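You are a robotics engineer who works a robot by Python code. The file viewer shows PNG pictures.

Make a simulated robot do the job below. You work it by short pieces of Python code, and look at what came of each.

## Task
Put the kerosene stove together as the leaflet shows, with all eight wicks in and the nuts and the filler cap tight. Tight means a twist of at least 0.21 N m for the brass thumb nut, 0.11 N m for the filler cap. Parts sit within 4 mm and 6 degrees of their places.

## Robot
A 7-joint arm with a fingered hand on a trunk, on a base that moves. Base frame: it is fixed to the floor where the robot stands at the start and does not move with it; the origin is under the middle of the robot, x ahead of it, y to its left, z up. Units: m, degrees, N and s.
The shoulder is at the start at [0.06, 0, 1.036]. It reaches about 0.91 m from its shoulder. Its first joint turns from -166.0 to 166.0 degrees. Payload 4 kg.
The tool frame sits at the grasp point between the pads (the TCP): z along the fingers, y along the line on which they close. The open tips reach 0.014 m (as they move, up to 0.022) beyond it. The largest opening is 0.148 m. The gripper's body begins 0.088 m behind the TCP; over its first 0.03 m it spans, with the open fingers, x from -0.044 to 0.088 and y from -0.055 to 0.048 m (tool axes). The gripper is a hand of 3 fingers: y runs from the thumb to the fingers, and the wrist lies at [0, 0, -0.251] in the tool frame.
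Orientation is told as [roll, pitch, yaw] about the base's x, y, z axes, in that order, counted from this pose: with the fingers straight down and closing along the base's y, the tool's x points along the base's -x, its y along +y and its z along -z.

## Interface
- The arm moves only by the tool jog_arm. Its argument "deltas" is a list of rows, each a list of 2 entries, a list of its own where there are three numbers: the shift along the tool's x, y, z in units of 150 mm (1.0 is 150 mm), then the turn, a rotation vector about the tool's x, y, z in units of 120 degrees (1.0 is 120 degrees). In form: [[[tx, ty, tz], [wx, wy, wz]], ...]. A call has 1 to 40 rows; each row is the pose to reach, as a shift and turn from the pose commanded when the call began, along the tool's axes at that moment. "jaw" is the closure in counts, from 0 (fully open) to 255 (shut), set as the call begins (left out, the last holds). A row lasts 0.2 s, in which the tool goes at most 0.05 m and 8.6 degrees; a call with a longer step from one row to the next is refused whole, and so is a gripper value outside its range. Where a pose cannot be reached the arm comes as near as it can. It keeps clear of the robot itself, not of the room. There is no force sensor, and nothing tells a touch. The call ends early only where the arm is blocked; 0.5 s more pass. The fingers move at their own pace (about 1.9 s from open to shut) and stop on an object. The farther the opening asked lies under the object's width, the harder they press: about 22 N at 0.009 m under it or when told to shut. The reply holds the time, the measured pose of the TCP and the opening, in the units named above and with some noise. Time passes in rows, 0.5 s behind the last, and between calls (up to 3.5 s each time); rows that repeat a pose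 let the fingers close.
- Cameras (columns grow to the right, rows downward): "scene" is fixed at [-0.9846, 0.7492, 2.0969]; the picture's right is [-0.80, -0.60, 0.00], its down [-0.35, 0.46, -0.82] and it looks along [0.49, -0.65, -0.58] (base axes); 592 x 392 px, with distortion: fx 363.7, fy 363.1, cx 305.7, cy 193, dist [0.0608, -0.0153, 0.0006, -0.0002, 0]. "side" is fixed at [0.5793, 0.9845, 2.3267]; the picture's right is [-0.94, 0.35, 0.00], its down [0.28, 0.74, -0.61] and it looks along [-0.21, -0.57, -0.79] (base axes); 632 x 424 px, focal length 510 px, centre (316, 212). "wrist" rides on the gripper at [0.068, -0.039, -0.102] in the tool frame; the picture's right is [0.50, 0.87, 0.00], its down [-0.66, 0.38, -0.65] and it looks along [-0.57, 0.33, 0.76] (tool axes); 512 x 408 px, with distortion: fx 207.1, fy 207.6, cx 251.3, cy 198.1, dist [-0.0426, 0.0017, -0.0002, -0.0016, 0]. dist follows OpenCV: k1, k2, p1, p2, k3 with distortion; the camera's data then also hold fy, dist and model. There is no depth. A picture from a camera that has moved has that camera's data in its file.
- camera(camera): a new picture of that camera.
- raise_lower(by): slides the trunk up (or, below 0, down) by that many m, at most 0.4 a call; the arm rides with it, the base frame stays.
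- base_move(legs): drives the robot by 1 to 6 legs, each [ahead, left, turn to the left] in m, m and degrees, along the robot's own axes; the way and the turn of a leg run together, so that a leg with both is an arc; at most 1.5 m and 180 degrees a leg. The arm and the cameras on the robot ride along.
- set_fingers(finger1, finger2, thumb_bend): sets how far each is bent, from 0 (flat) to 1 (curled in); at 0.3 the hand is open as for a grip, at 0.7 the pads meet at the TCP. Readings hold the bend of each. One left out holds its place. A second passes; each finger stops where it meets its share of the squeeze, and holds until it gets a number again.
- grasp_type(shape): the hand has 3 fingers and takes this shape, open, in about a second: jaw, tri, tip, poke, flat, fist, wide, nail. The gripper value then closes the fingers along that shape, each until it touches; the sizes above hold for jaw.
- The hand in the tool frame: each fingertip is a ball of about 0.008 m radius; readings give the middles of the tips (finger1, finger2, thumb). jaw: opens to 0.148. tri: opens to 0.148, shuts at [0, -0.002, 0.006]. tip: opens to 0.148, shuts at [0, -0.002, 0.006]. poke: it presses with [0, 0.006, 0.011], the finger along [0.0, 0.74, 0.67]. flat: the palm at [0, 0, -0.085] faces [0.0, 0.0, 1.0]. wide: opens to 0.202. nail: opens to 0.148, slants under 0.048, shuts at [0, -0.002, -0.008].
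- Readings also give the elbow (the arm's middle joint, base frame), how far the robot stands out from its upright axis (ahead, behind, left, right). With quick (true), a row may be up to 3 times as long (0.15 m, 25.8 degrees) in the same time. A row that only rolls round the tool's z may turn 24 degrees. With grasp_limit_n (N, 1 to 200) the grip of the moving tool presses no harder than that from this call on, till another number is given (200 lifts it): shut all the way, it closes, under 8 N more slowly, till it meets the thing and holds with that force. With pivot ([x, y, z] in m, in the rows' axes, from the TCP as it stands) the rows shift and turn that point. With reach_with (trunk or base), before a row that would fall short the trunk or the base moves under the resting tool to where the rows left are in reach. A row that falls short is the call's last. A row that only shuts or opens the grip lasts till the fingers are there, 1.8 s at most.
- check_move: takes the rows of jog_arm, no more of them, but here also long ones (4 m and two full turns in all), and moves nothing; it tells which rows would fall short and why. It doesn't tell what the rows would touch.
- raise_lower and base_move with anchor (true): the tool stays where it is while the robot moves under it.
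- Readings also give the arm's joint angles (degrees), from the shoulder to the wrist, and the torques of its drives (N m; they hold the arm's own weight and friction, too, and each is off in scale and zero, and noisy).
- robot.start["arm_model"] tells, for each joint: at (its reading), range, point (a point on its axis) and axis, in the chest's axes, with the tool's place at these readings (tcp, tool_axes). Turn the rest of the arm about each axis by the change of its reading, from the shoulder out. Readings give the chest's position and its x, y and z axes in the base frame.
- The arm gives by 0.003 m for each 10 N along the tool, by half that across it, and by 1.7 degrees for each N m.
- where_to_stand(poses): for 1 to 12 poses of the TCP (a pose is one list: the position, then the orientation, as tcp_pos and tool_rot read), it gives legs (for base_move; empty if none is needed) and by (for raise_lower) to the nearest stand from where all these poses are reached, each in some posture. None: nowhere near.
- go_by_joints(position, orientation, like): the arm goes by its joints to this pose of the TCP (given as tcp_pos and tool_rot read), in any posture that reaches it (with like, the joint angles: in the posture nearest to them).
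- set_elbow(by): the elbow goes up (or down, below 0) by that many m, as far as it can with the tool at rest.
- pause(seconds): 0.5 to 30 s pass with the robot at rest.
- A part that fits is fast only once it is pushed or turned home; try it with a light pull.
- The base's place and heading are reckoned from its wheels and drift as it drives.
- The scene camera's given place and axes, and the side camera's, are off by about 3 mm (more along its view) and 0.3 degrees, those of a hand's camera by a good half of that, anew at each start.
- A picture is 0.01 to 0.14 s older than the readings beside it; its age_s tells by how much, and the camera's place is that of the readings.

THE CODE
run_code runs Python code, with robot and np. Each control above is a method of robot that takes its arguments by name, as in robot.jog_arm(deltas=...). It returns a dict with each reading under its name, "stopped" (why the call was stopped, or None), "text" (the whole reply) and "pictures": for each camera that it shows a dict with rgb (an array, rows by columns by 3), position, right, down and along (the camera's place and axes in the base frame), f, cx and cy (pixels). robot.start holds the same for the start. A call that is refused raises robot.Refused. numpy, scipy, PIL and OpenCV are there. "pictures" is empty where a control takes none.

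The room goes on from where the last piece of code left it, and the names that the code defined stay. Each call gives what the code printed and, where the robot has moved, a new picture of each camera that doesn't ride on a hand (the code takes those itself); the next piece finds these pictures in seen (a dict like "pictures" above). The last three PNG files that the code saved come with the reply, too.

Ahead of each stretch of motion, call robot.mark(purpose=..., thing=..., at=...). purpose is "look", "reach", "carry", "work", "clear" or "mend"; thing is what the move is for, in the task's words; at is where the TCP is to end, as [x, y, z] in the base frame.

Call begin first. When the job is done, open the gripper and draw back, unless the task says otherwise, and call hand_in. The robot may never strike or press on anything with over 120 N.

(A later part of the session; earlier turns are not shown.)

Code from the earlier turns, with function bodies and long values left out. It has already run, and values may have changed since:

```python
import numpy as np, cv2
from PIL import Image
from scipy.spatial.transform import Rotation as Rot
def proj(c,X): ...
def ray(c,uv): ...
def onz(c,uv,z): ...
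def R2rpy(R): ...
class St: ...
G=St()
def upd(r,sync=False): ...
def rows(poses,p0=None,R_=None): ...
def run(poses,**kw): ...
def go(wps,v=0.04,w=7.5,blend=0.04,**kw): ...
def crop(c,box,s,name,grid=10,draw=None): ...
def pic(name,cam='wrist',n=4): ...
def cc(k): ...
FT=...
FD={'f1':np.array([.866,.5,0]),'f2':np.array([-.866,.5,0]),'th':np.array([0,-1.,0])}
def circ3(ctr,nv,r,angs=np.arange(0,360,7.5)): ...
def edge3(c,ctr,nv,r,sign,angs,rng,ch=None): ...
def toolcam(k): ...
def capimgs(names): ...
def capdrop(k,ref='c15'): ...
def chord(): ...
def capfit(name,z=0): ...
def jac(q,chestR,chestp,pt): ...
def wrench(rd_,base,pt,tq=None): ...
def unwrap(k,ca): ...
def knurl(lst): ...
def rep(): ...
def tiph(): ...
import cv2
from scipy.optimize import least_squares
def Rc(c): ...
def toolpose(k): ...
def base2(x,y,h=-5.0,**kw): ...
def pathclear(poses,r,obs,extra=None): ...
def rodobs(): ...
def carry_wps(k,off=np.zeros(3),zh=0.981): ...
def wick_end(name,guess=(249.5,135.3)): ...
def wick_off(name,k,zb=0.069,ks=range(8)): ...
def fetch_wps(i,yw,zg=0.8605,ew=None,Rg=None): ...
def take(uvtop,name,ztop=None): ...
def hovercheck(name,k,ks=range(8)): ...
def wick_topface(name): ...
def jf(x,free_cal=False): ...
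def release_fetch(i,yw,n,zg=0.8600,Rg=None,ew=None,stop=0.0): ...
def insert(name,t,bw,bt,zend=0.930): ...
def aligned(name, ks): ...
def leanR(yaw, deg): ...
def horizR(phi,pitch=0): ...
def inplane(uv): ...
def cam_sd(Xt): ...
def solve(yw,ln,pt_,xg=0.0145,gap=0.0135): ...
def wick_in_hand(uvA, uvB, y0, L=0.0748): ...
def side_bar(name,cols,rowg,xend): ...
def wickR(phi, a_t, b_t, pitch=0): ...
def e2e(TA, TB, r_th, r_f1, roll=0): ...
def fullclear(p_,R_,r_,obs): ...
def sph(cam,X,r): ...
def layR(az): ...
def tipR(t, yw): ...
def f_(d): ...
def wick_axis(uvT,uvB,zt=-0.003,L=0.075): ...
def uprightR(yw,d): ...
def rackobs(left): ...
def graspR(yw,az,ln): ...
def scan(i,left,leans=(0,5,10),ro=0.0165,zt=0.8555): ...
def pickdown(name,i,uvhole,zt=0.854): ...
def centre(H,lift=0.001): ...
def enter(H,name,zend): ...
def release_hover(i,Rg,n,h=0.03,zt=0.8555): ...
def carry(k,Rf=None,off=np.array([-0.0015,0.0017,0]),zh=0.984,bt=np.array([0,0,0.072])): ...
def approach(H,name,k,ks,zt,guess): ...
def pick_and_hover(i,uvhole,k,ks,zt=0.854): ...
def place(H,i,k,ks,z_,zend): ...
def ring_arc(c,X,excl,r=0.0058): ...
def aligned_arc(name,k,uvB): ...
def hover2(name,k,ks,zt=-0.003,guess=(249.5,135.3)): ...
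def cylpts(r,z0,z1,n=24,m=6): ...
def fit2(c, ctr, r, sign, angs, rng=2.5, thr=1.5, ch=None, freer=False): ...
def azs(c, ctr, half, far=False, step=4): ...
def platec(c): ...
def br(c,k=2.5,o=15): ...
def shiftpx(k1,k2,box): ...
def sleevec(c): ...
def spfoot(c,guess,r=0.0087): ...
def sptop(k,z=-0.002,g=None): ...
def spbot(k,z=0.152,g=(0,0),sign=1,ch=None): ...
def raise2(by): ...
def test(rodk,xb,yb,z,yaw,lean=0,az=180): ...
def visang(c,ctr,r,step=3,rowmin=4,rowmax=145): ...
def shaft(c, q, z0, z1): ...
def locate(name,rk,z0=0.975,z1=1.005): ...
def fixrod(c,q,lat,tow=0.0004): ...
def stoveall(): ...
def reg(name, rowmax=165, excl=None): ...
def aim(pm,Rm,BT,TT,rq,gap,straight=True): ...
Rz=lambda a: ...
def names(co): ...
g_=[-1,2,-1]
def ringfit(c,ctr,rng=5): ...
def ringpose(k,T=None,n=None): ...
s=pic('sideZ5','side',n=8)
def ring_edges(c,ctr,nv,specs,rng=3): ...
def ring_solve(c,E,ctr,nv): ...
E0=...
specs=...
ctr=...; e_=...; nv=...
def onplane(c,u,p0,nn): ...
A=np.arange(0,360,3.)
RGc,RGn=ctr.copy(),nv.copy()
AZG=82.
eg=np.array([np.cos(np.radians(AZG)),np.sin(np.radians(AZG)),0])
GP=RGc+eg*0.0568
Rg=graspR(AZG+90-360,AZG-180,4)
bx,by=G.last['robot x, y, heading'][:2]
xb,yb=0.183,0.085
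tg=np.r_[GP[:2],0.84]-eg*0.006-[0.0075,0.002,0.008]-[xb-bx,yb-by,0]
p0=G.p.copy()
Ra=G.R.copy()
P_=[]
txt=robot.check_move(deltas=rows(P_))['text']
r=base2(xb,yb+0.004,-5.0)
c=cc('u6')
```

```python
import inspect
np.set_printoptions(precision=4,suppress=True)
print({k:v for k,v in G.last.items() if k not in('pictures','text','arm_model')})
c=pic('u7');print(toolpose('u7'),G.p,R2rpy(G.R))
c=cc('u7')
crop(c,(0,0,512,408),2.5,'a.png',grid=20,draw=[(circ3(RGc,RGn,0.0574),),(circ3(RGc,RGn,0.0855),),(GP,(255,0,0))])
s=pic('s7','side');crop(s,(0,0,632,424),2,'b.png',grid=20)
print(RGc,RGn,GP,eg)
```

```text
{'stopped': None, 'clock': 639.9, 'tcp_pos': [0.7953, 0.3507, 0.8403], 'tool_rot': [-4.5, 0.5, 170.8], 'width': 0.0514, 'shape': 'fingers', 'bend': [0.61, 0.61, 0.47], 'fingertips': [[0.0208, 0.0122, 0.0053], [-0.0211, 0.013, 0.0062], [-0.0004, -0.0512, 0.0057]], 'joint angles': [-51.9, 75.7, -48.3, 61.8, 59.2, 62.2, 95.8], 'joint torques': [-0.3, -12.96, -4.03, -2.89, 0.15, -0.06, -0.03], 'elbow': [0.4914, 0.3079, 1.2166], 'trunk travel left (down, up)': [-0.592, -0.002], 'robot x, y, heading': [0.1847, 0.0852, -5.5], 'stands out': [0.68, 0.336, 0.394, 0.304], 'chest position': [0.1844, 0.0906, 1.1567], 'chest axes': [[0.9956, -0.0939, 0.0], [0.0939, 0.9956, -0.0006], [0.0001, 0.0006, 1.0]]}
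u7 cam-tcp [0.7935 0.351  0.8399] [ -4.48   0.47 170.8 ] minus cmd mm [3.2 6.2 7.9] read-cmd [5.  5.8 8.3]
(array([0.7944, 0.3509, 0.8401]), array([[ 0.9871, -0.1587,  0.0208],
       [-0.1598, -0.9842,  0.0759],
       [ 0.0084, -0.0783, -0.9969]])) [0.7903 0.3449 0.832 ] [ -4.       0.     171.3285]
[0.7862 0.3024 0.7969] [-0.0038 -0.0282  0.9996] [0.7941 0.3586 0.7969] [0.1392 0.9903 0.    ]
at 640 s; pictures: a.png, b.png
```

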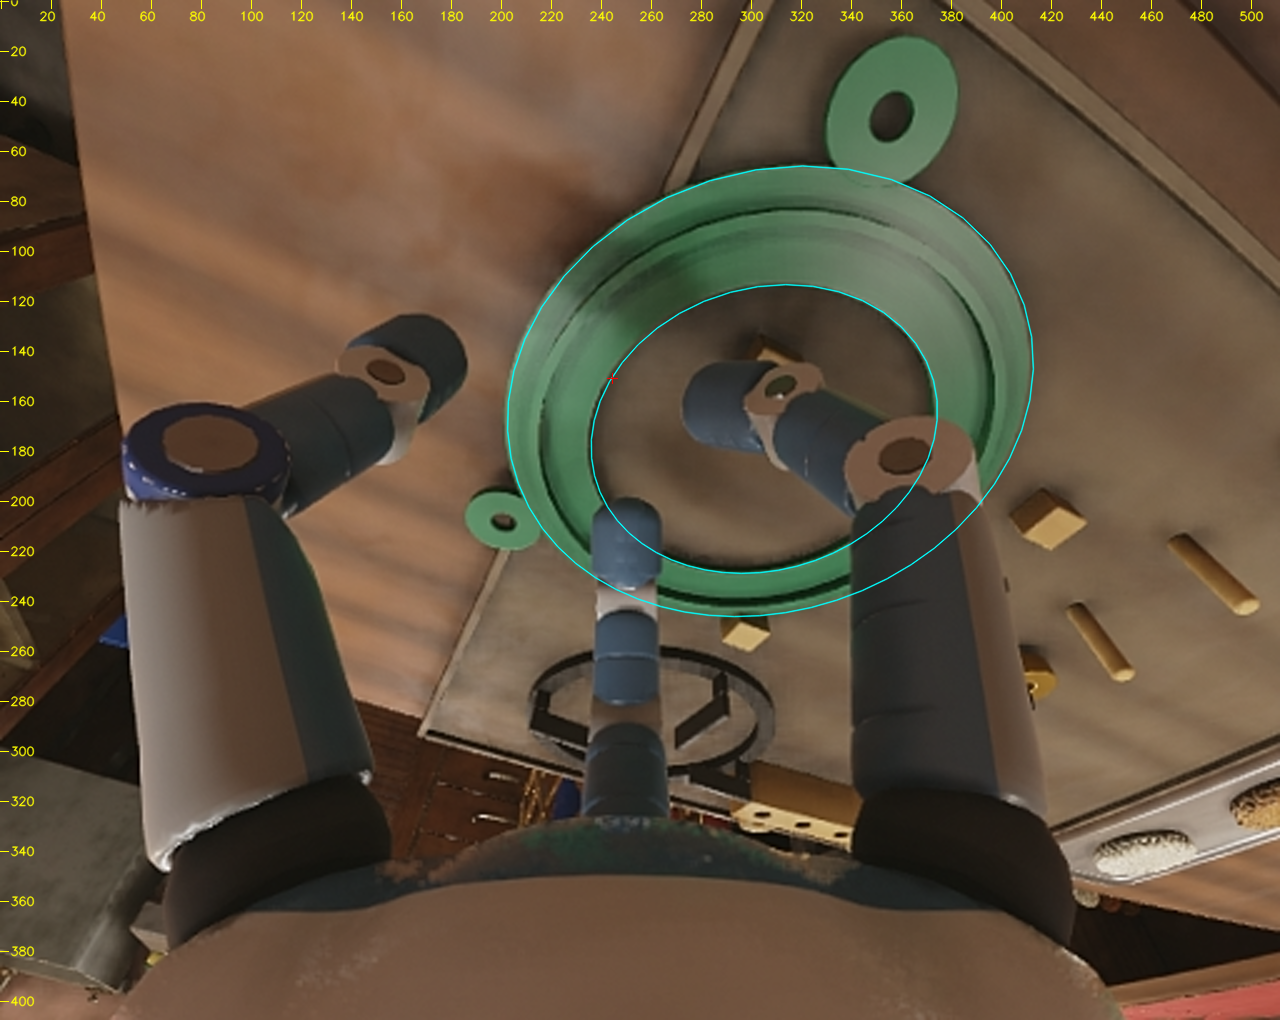

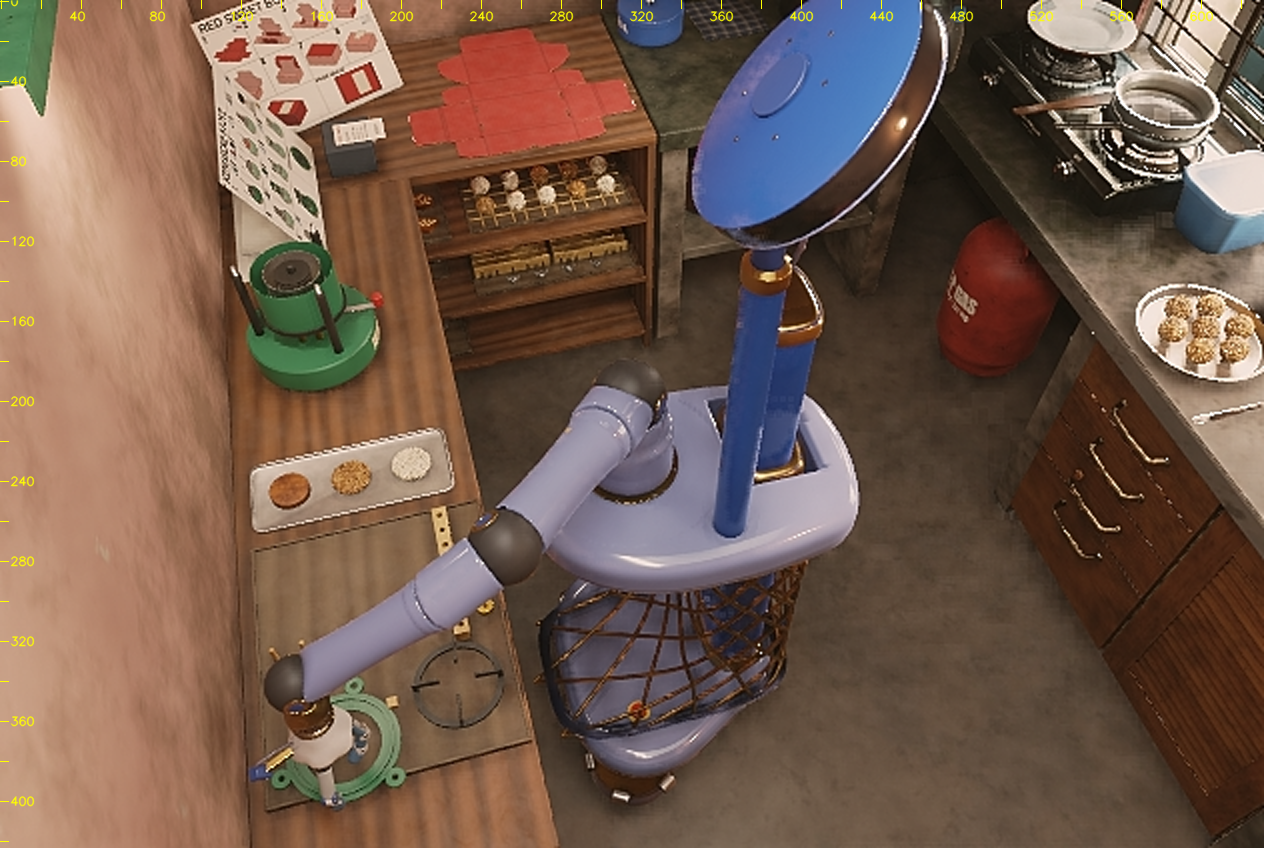

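```python
pm,Rm=toolpose('u7');off=pm-G.p
robot.mark(purpose='mend',thing='top ring',at=[float(GP[0]),float(GP[1]),0.803])
T1=np.r_[(GP-0.0035*eg)[:2],0.818];T2=np.r_[(GP-0.003*eg)[:2],0.8045]
r=go([(T1-off,G.R),(T2-off,G.R)],v=[0.015,0.007],blend=0.005)
c=pic('u8');pm,Rm=toolpose('u8');print(pm,R2rpy(Rm),r['fingertips'],r['joint torques'])
tips=pm+np.array(r['fingertips'])@Rm.T;print(tips,np.linalg.norm((tips-RGc)[:,:2],axis=1))
c=cc('u8')
crop(c,(100,20,460,290),3.5,'a.png',grid=20,draw=[(circ3(RGc,RGn,0.0574),),(circ3(RGc,RGn,0.0855),),(GP,(255,0,0))]+[(t,(255,255,0)) for t in tips])
```

```text
u8 cam-tcp [0.7945 0.3551 0.8083] [ -4.45   0.4  170.77] minus cmd mm [ 5.   5.4 11.9] read-cmd [ 6.7  5.9 10.8]
[0.7954 0.3553 0.8078] [ -4.4735   0.3988 170.7837] [[0.0208, 0.0122, 0.0053], [-0.0211, 0.013, 0.0062], [-0.0004, -0.0512, 0.0057]] [-0.03, -13.13, -3.71, -2.79, 0.17, -0.02, -0.13]
[[0.8141 0.3404 0.8017]
 [0.7726 0.3464 0.8004]
 [0.8032 0.4062 0.8061]] [0.0472 0.0461 0.1052]
at 641 s; pictures: scene, side, a.png
```

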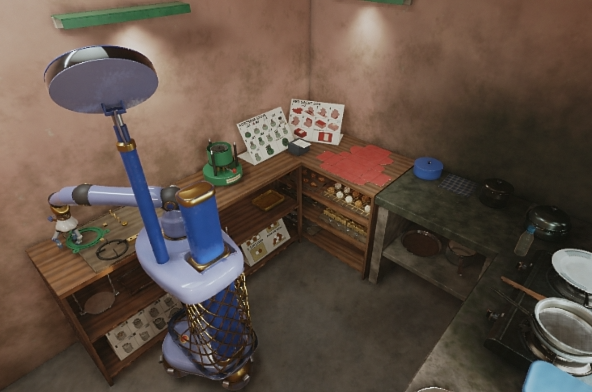

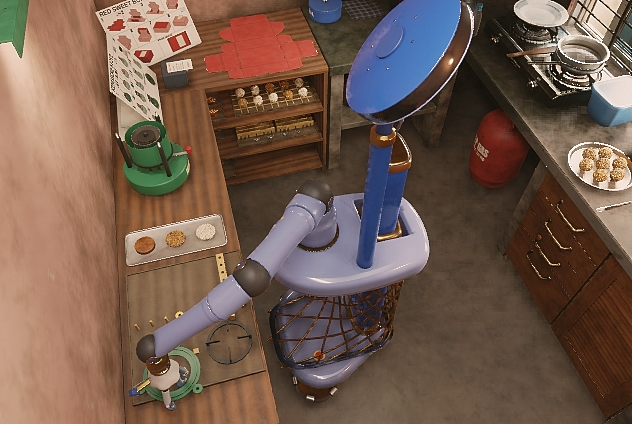

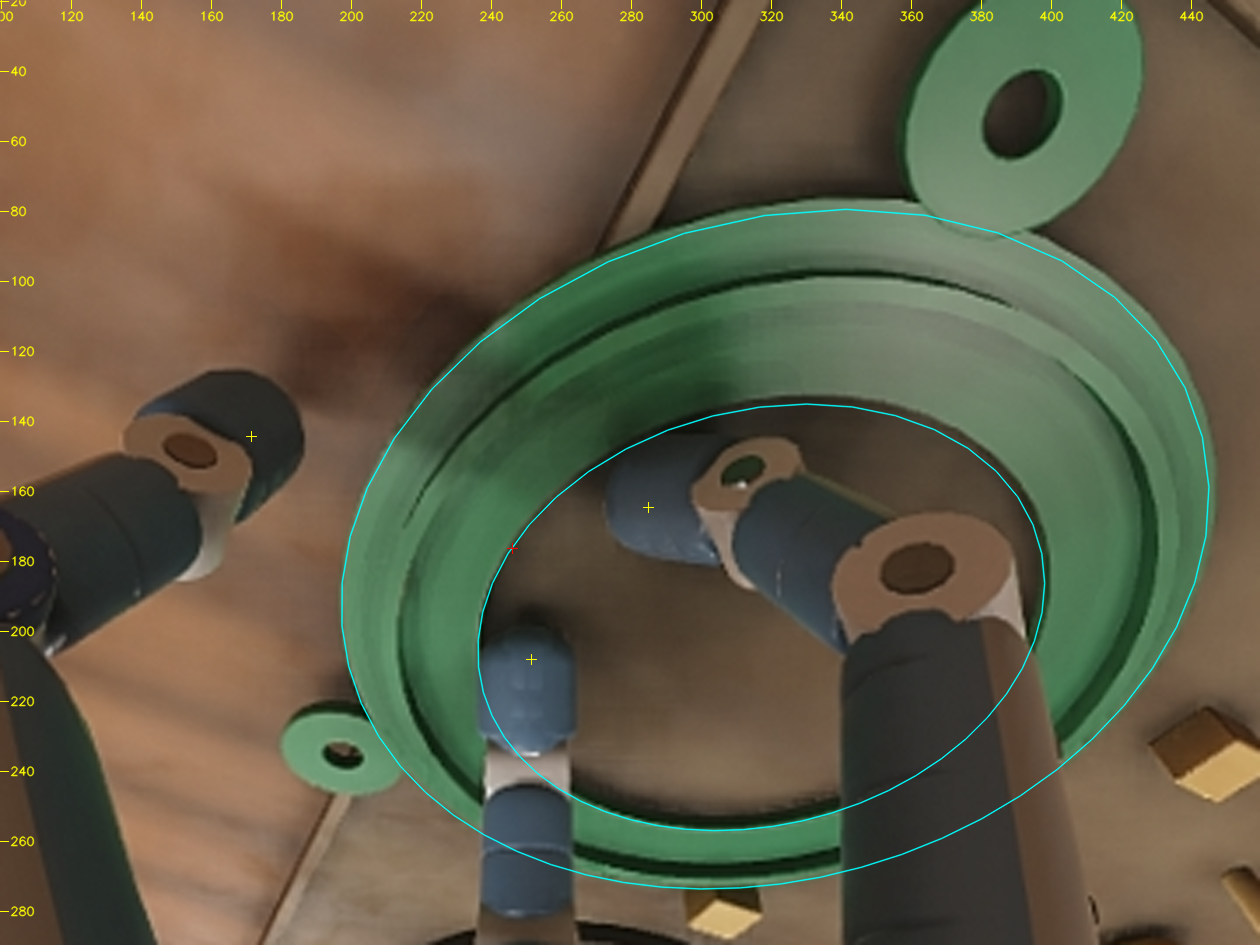

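```python
print(G.last['chest position'],G.last['joint angles'],g_)
def specs_(mask=lambda u:np.ones(len(u),bool)):
    return [(0.0574,0,1,g_,mask),(0.0855,0,-1,g_,mask)]
def fingmask(u):
    m=np.ones(len(u),bool)
    m&=~((u[:,0]>232)&(u[:,0]<268)&(u[:,1]>195))
    m&=~((u[:,0]>336)&(u[:,1]>165)&(u[:,0]<420))
    return m
for k in ['u7','u8']:
    c=cc(k);ctr,nv=RGc.copy(),RGn.copy()
    for it in range(2):
        E=ring_edges(c,ctr,nv,specs_(fingmask),rng=4 if it==0 else 2);ctr,nv,e=ring_solve(c,E,ctr,nv)
    print(k,ctr,nv,e,[len(x[0]) for x in E])
im=crop(c,(100,20,460,290),3.5,None,grid=20,draw=[(circ3(ctr,nv,0.0574),),(circ3(ctr,nv,0.0855),),(circ3(ctr+nv*0.005,nv,0.0775),(255,0,255)),(circ3(ctr+nv*0.005,nv,0.0733),(255,0,255))])
for u,_,_ in E:
    for q in u: cv2.circle(im,tuple(int(a) for a in ((q-(100,20)+.5)*3.5)),2,(255,0,0),-1)
Image.fromarray(im).save('a.png')
```

```text
[0.1831, 0.0893, 1.1582] [-51.0, 79.3, -46.7, 59.2, 59.8, 60.0, 96.8] [-1, 2, -1]
u7 [0.7858 0.3034 0.7964] [-0.0039 -0.0281  0.9996] 0.12 [125, 121]
u8 [0.7876 0.3026 0.7971] [-0.0019 -0.0265  0.9996] 0.13 [95, 128]
at 641 s; pictures: a.png
```

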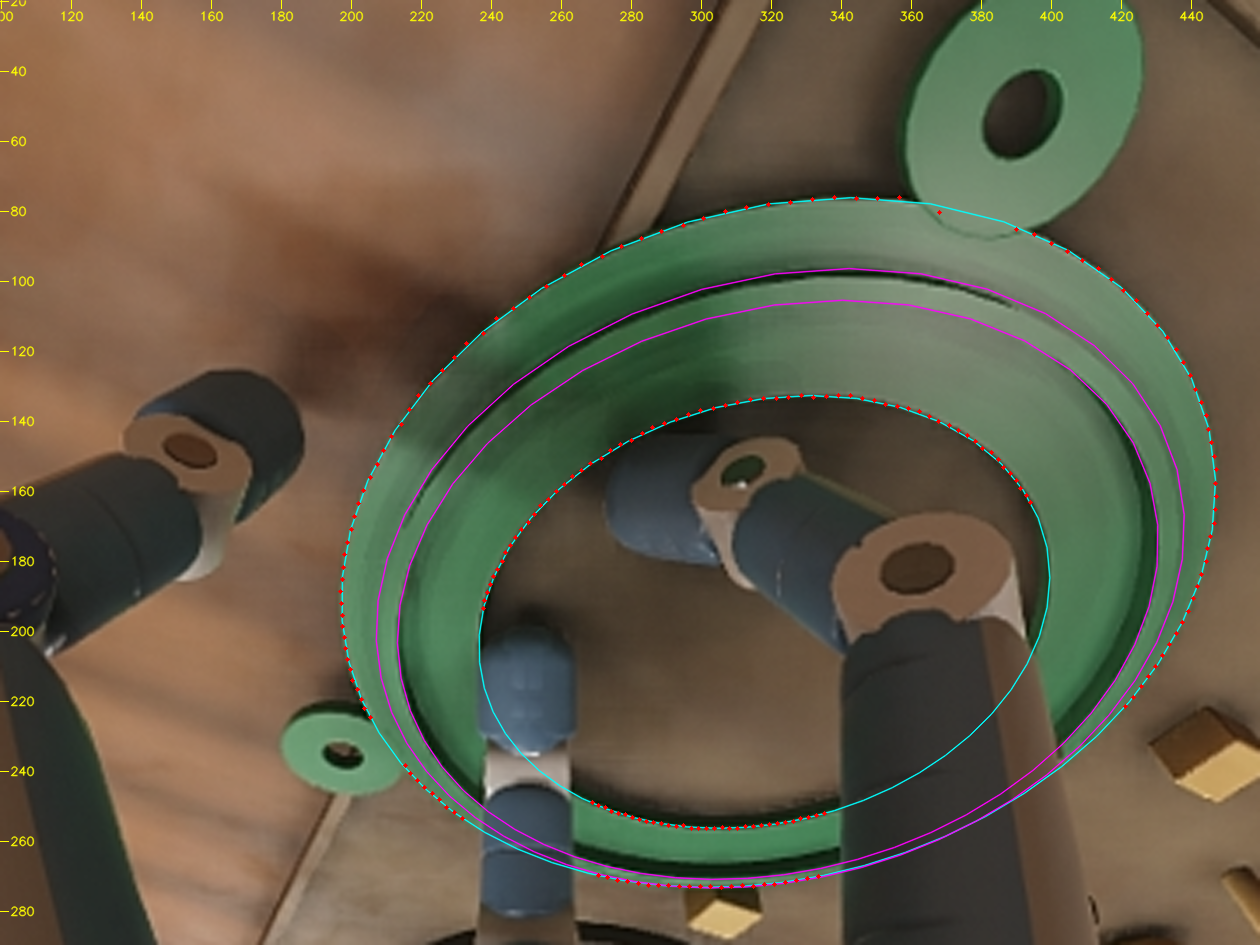

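```python
RGc,RGn=ctr.copy(),nv.copy()
pm,Rm=toolpose('u8')
mid=pm+Rm@np.array([0,0.0126,0.006])
Q=Rot.from_rotvec(np.array([eg[1],-eg[0],0])*np.radians(-1.2)).as_matrix()
Rn=Q@Rm
print('thumb dz',(Rn@[0,-0.036,0.006]-Rn@[0,0.0126,0.006])[2],(Rm@[0,-0.036,0.006]-Rm@[0,0.0126,0.006])[2])
tgt=mid+0.0036*eg+[0,0,0.7960-mid[2]]
pn=tgt-Rn@np.array([0,0.0126,0.006])
d=pn-pm;print(d)
p1=G.p+d*[0.5,0.5,0.8];p2=G.p+d;Rcm=Q@G.R
r=run([(p1,Rcm),(p2,Rcm)])
print(r['joint torques'],r['fingertips'],r['tcp_pos'])
c=pic('u9');pm,Rm=toolpose('u9');c=cc('u9');ctr,nv=RGc.copy(),RGn.copy()
for it in range(2):
    E=ring_edges(c,ctr,nv,specs_(fingmask),rng=4 if it==0 else 2);ctr,nv,e=ring_solve(c,E,ctr,nv)
tips=pm+np.array(r['fingertips'])@Rm.T
print(ctr,nv,e);print(tips);h=(tips-ctr)@nv;print('h over plate top',h,'r',np.linalg.norm(tips-ctr-h[:,None]*nv,axis=1))
crop(c,(100,20,460,290),3.5,'a.png',grid=20,draw=[(circ3(ctr,nv,0.0574),),(circ3(ctr,nv,0.0855),)])
```

```text
thumb dz 0.0027752890358527923 0.0037906043984888096
[ 0.0005  0.0037 -0.005 ]
[-0.99, -12.06, -3.21, -2.65, 0.33, -0.14, -0.09] [[0.0208, 0.0122, 0.0053], [-0.0211, 0.013, 0.0062], [-0.0004, -0.0512, 0.0057]] [0.7965, 0.3587, 0.8039]
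u9 cam-tcp [0.7954 0.358  0.8035] [ -3.29   0.45 170.69] minus cmd mm [ 5.4  4.7 12.2] read-cmd [ 6.4  5.3 12.6]
[0.7872 0.303  0.7962] [ 0.     -0.0262  0.9997] 0.11
[[0.8146 0.3433 0.7979]
 [0.7731 0.3493 0.7966]
 [0.804  0.4092 0.8009]]
h over plate top [ 0.0006 -0.0008  0.0019] r [0.0487 0.0484 0.1075]
at 642 s; pictures: scene, side, a.png
```

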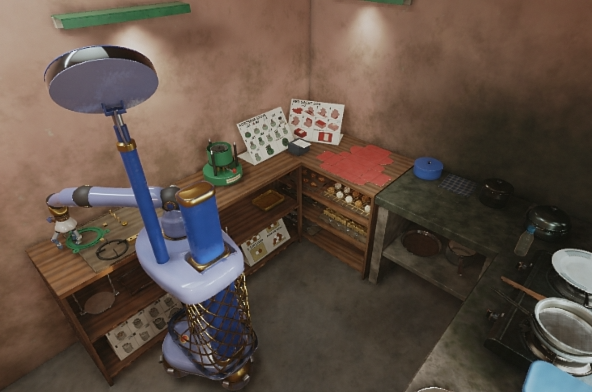

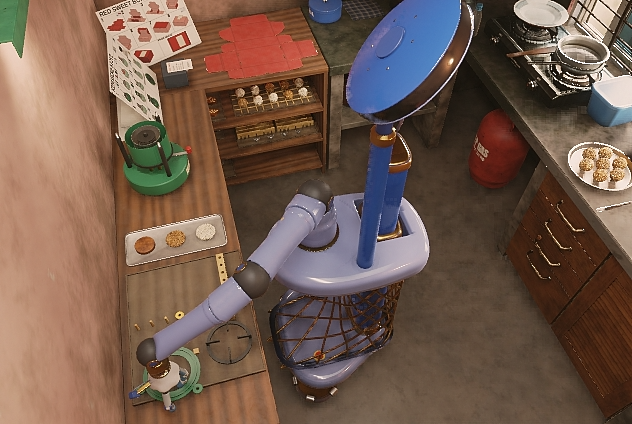

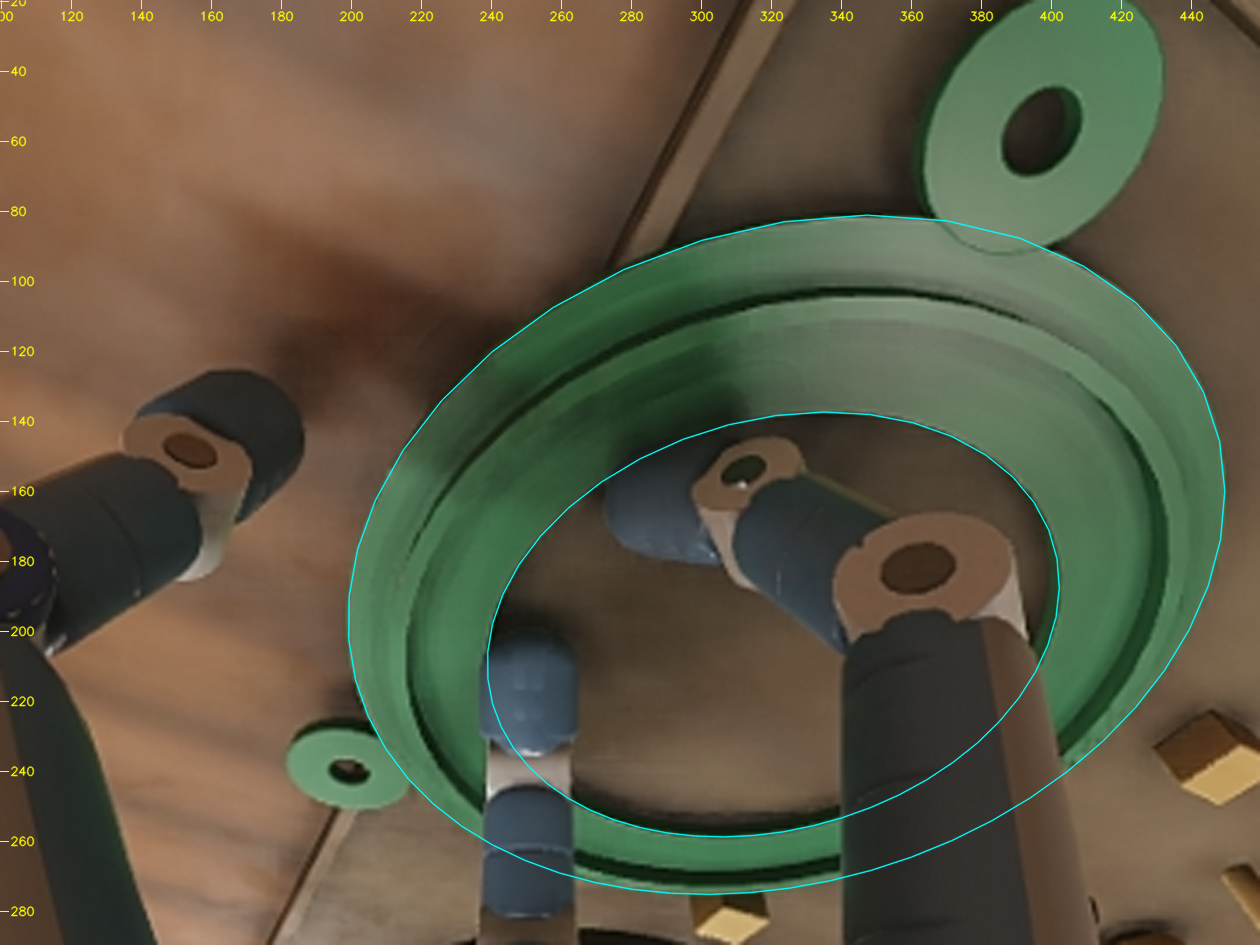

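```python
def inhand(k,ctr=None,nv=None,show=None,mask=None):
    c=toolcam(k)
    if ctr is None: ctr,nv=IH
    ctr=ctr.copy();nv=nv.copy()
    for it in range(3):
        E=ring_edges(c,ctr,nv,specs_(mask or fingmask),rng=[6,3,2][it]);ctr,nv,e=ring_solve(c,E,ctr,nv)
    tips=np.array(G.pics[k]['read']['fingertips']);h=(tips-ctr)@nv
    print(k,'t',G.pics[k]['read']['clock'],'ctr',ctr,'tilt x,y',np.degrees(nv[:2]).round(2),'e',e,'h',(h*1e3).round(1),'r',(np.linalg.norm(tips-ctr-h[:,None]*nv,axis=1)*1e3).round(1))
    if show: crop(c,(100,20,480,310),3,show,grid=20,draw=[(circ3(ctr,nv,0.0574),),(circ3(ctr,nv,0.0855),)])
    return ctr,nv
IH=(Rm.T@(ctr-pm),Rm.T@nv);IH=inhand('u9')
robot.mark(purpose='mend',thing='top ring',at=[0.7955,0.359,0.803])
r=run([(G.p+0.0012*eg+[0,0,-0.002],G.R)]);print(r['joint torques'],r['tcp_pos'])
r=robot.set_fingers(thumb_bend=0.7);upd(r);print(r['bend'],r['fingertips'],r['joint torques'])
pic('u10');IH=inhand('u10',show='a.png')
```

```text
u9 t 642.1 ctr [0.0003 0.0564 0.0044] tilt x,y [ 0.63 -1.78] e 0.12 h [ 0.7 -0.7  2. ] r [ 48.7  48.4 107.6]
[-1.72, -10.96, -2.1, -3.01, 0.89, -0.36, -0.01] [0.7967, 0.3592, 0.804]
[0.6, 0.61, 0.66] [[0.0201, 0.016, 0.006], [-0.0217, 0.0158, 0.005], [0.0001, -0.024, 0.0114]] [2.55, -9.02, -3.16, -0.05, -0.91, 0.44, -0.08]
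u10 cam-tcp [0.7958 0.3634 0.8046] [ -3.33   0.52 170.75] minus cmd mm [ 5.6  8.9 15.2] read-cmd [ 7.2  8.2 14.5]
u10 t 644.1 ctr [0.0014 0.0622 0.0049] tilt x,y [ 0.66 -1.7 ] e 0.11 h [ 0.5  1.  -3.9] r [49.8 51.8 86.3]
at 644 s; pictures: scene, side, a.png
```

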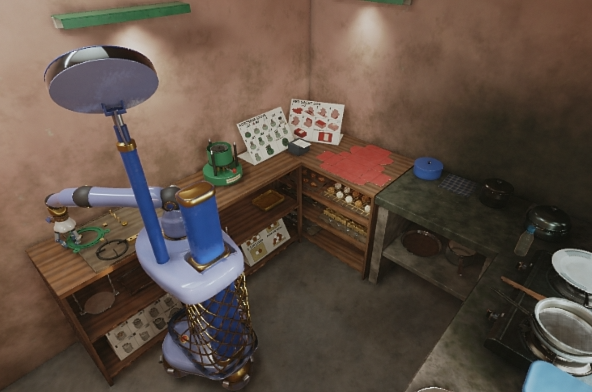

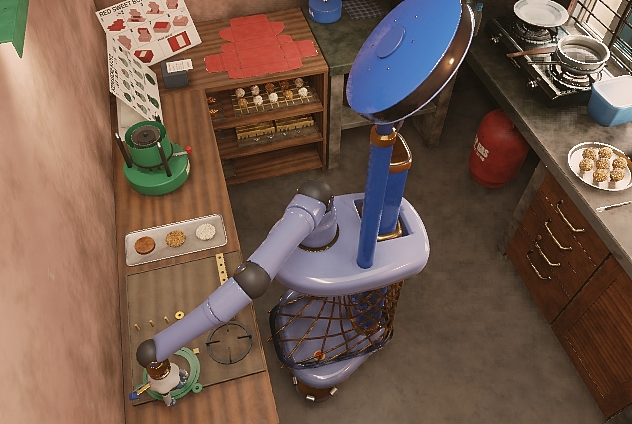

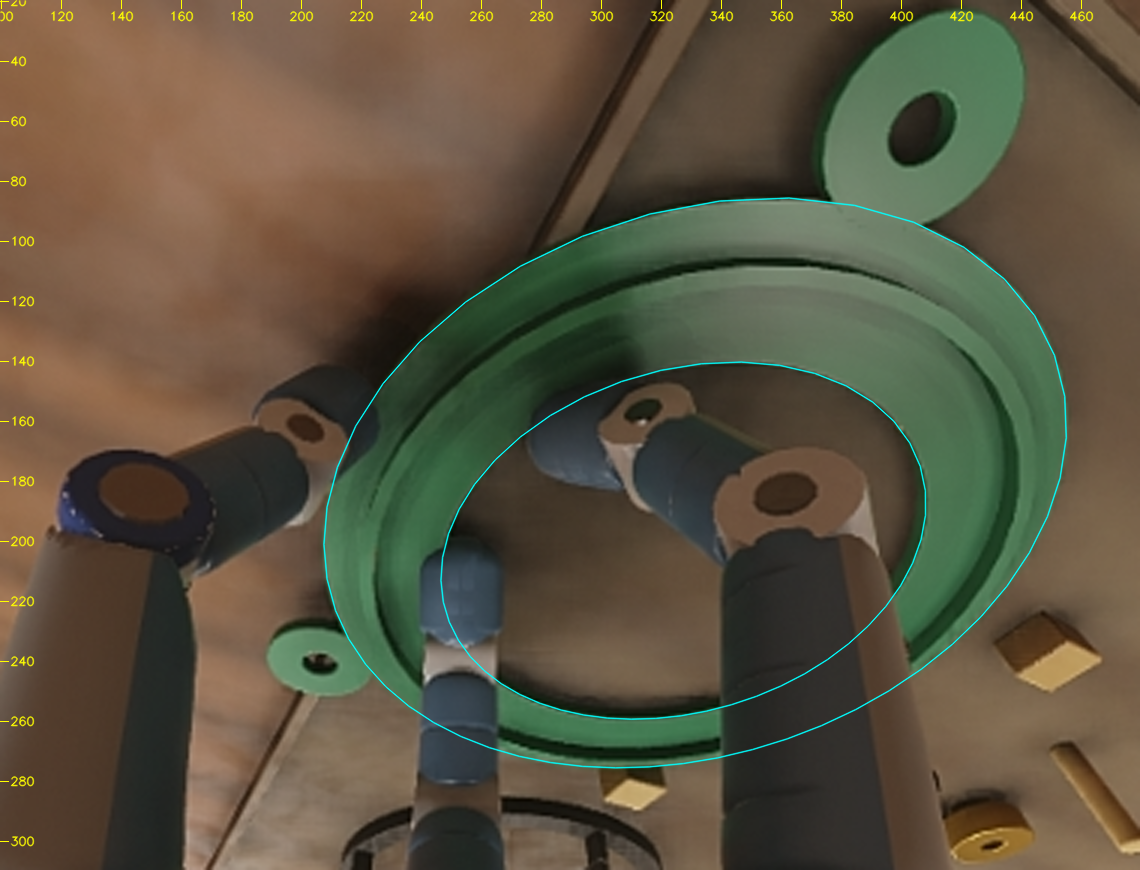

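```python
c=toolcam('u10')
tp=np.array(G.last['fingertips'])
a=crop(br(c,2.2,10),(160,120,340,250),7,'a.png',grid=10,draw=[(t,(255,255,0)) for t in tp])
print(proj(c,tp))
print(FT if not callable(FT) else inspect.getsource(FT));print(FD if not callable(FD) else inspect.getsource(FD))
print(wrench(G.last,np.array([-0.03, -13.13, -3.71, -2.79, 0.17, -0.02, -0.13]),np.array(G.last['tcp_pos'])))
```

```text
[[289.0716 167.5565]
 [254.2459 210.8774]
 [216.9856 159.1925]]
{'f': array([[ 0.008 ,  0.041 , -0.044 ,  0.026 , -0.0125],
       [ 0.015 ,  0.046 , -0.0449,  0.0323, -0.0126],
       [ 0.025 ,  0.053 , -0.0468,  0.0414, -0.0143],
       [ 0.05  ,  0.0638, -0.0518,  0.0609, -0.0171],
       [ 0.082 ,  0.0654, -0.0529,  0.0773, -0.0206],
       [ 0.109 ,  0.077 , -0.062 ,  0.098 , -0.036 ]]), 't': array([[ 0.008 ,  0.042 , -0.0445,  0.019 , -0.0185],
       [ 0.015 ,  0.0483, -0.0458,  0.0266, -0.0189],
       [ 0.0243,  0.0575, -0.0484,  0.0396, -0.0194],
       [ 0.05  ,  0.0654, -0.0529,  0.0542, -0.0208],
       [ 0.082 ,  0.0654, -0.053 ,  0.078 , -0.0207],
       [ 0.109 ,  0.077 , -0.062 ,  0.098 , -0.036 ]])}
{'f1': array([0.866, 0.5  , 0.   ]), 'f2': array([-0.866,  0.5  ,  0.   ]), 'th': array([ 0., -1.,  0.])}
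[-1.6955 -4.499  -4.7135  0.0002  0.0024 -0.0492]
at 644 s; pictures: a.png
```

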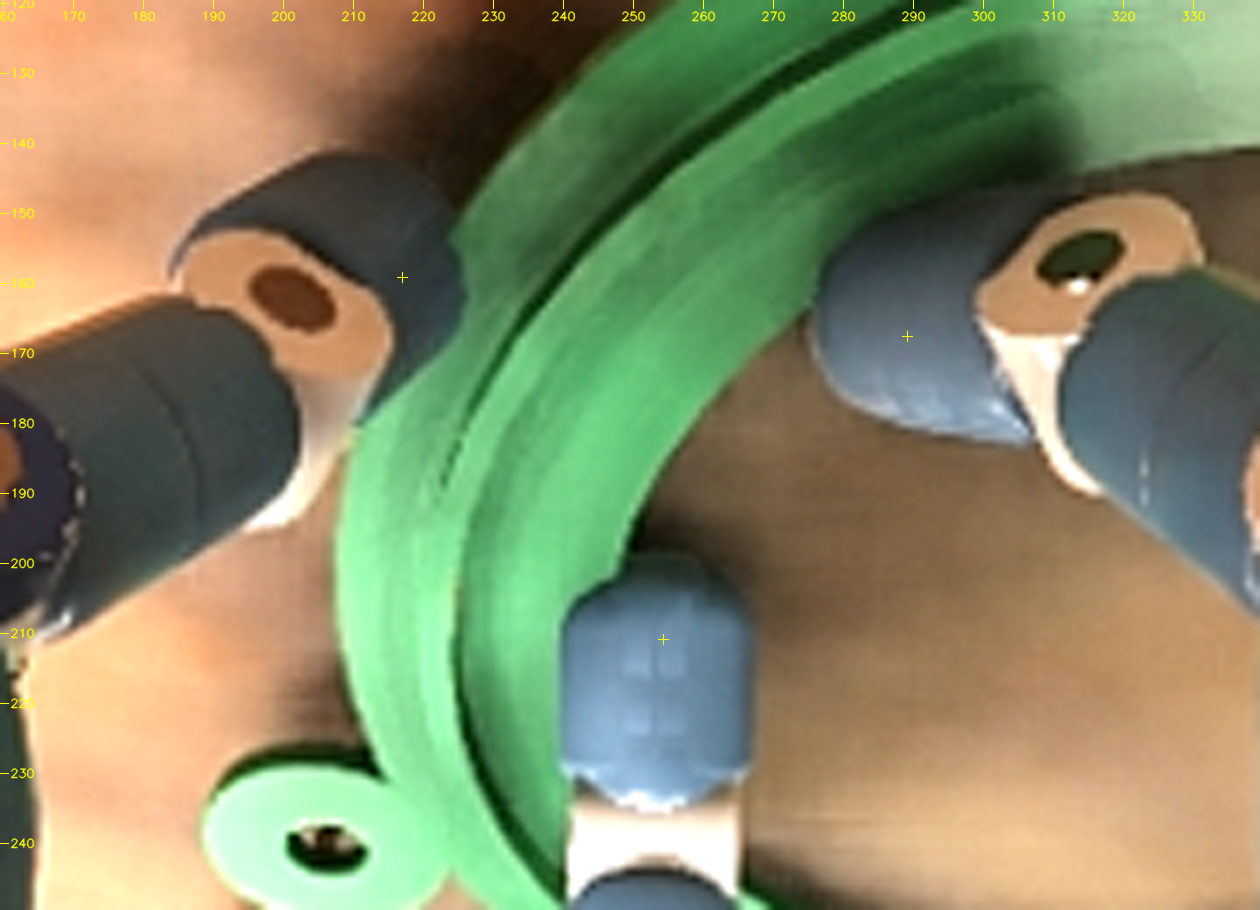

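```python
def leanby(deg,piv_t=np.array([0,0.016,0.006]),d=(0,0,0),n=2,ax=None):
    ax=np.array([eg[1],-eg[0],0]) if ax is None else ax
    out=[];pv=G.p+G.R@piv_t
    for i in range(1,n+1):
        Q=Rot.from_rotvec(ax*np.radians(deg*i/n)).as_matrix();Rn=Q@G.R
        out.append((pv+np.array(d)*i/n-Rn@piv_t,Rn))
    return out
def wring(k,IH):
    pm,Rm=toolpose(k);c=pm+Rm@IH[0];n=Rm@IH[1];print('  world',c,'tilt',np.degrees(n[:2]).round(2),'tcp',pm,R2rpy(Rm).round(1));return c,n
robot.mark(purpose='mend',thing='top ring',at=[0.796,0.362,0.806])
r=run(leanby(6,d=(0,0,0.001),n=3));print(r['bend'],r['fingertips'],r['joint torques'])
pic('u11')
pm,Rm=toolpose('u11');IH=inhand('u11',Rm.T@(RGc-pm),Rm.T@RGn,show='a.png');wring('u11',IH)
crop(br(toolcam('u11'),2.2,10),(160,120,340,250),7,'b.png',grid=10,draw=[(t,(255,255,0)) for t in np.array(r['fingertips'])]);
```

```text
[0.61, 0.61, 0.66] [[0.0193, 0.0133, 0.008], [-0.019, 0.0139, 0.0065], [0.0004, -0.024, 0.0102]] [0.15, -9.02, -2.22, -1.09, -0.3, 0.07, -0.06]
u11 cam-tcp [0.7957 0.3595 0.8071] [ -9.25   0.67 170.75] minus cmd mm [ 5.6  5.7 15.1] read-cmd [ 6.   5.4 14.8]
u11 t 645.2 ctr [0.0015 0.0624 0.0012] tilt x,y [ 0.91 -7.54] e 0.11 h [-0.   0.8  2.4] r [52.6 52.9 86.8]
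  world [0.7876 0.2985 0.7958] tilt [-0.09 -1.61] tcp [0.7959 0.3594 0.8069] [ -9.2   0.7 170.7]
at 645 s; pictures: scene, side, a.png, b.png
```

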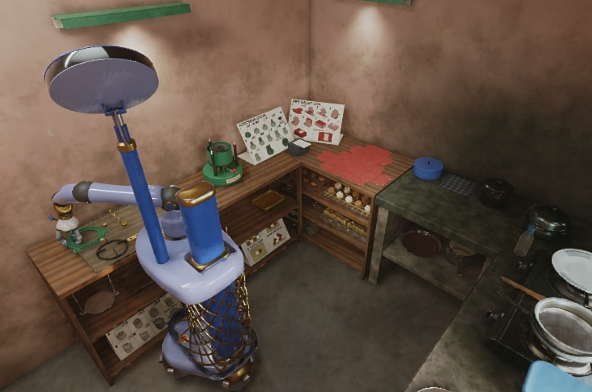

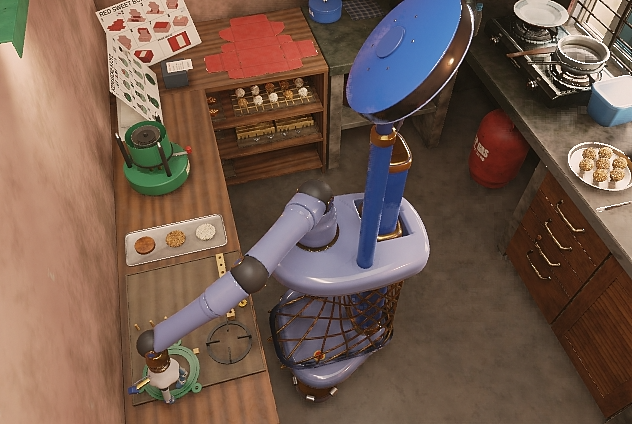

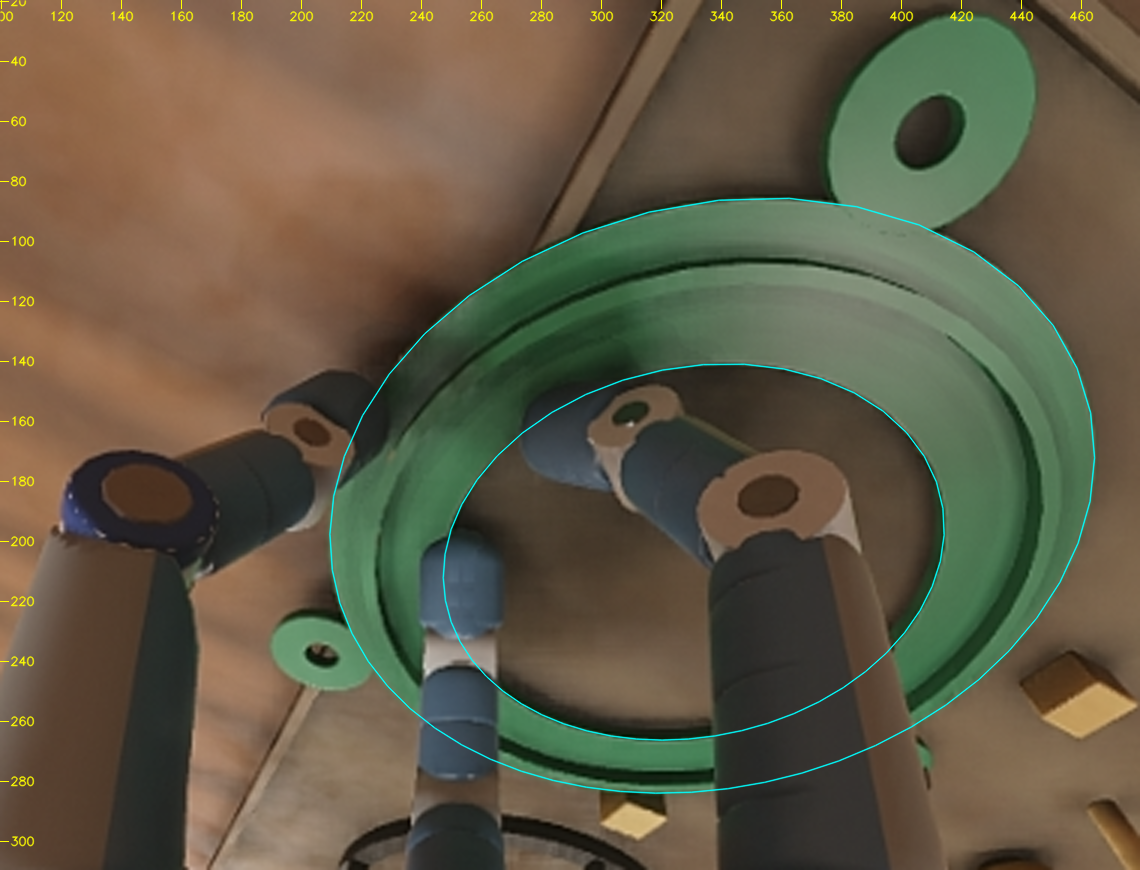

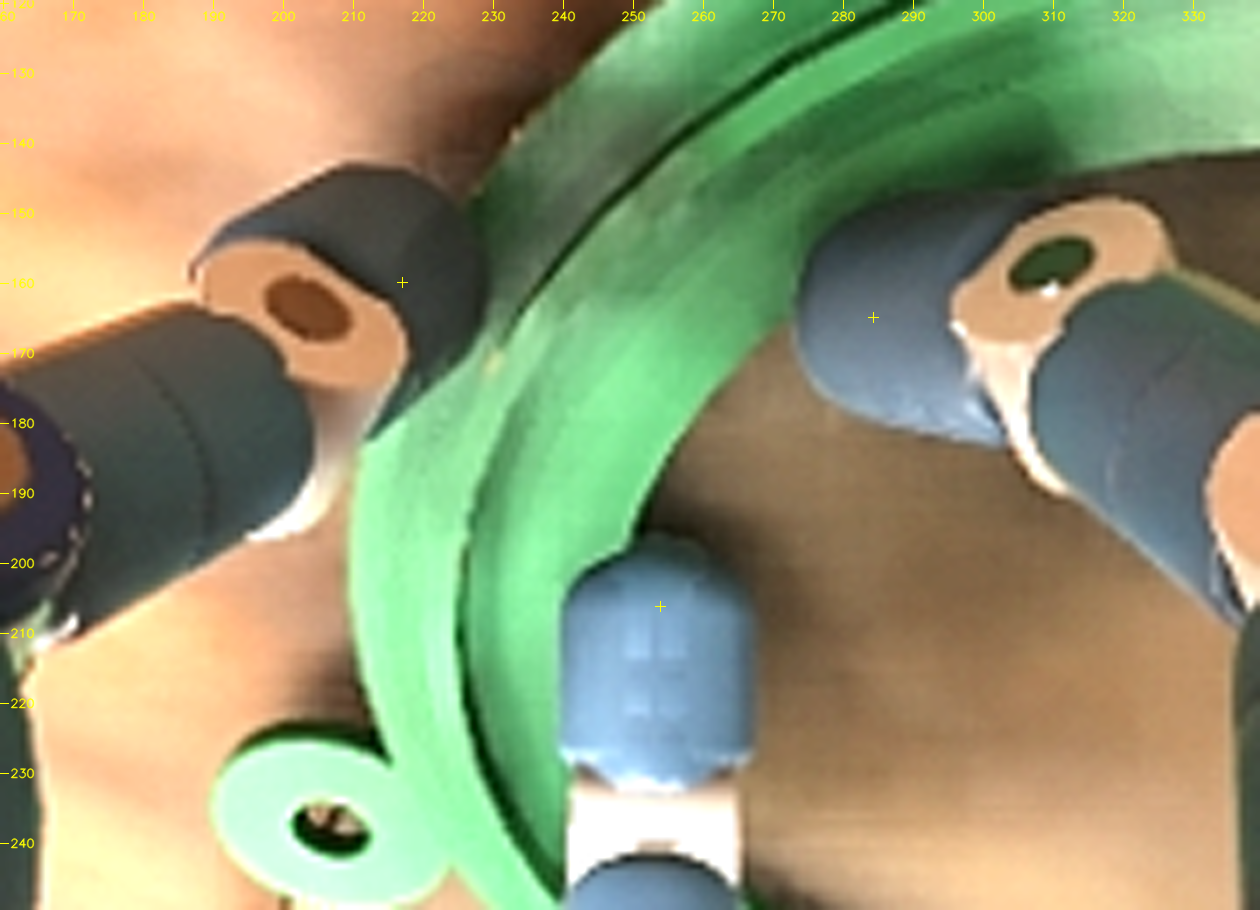

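```python
robot.mark(purpose='carry',thing='top ring',at=[0.796,0.360,0.817])
r=run([(G.p+[0,0,0.005],G.R),(G.p+[0,0,0.012],G.R)]);print(r['bend'],r['fingertips'],r['joint torques'])
pic('u12');IH=inhand('u12',show='a.png');wring('u12',IH)
r=robot.pause(seconds=1.0);upd(r)
pic('u13');IH=inhand('u13',show='b.png');wring('u13',IH)
```

```text
[0.6, 0.6, 0.67] [[0.0219, 0.0127, 0.0076], [-0.0221, 0.0141, 0.006], [-0.0002, -0.0188, 0.0088]] [-0.49, -13.15, -3.75, -3.33, 0.34, 0.07, 0.0]
u12 cam-tcp [0.7957 0.3587 0.8131] [ -9.19   0.47 170.79] minus cmd mm [5.6 4.9 9.2] read-cmd [ 6.3  4.8 10.1]
u12 t 646.1 ctr [0.0019 0.0621 0.0059] tilt x,y [ 0.66 -6.72] e 0.11 h [4.3 5.2 6.6] r [53.1 53.4 80.7]
  world [0.7883 0.2988 0.7979] tilt [-0.22 -2.4 ] tcp [0.7961 0.3587 0.8136] [ -9.1   0.5 170.7]
u13 cam-tcp [0.7958 0.3588 0.8137] [ -9.12   0.45 170.83] minus cmd mm [5.7 5.1 9.7] read-cmd [5.  5.1 9.6]
u13 t 647.1 ctr [0.001  0.0615 0.0067] tilt x,y [ 0.79 -6.55] e 0.14 h [4.9 5.7 7. ] r [52.8 52.4 80. ]
  world [0.7871 0.2998 0.7973] tilt [-0.08 -2.51] tcp [0.7955 0.3589 0.8136] [ -9.1   0.5 170.8]
at 647 s; pictures: scene, side, a.png, b.png
```

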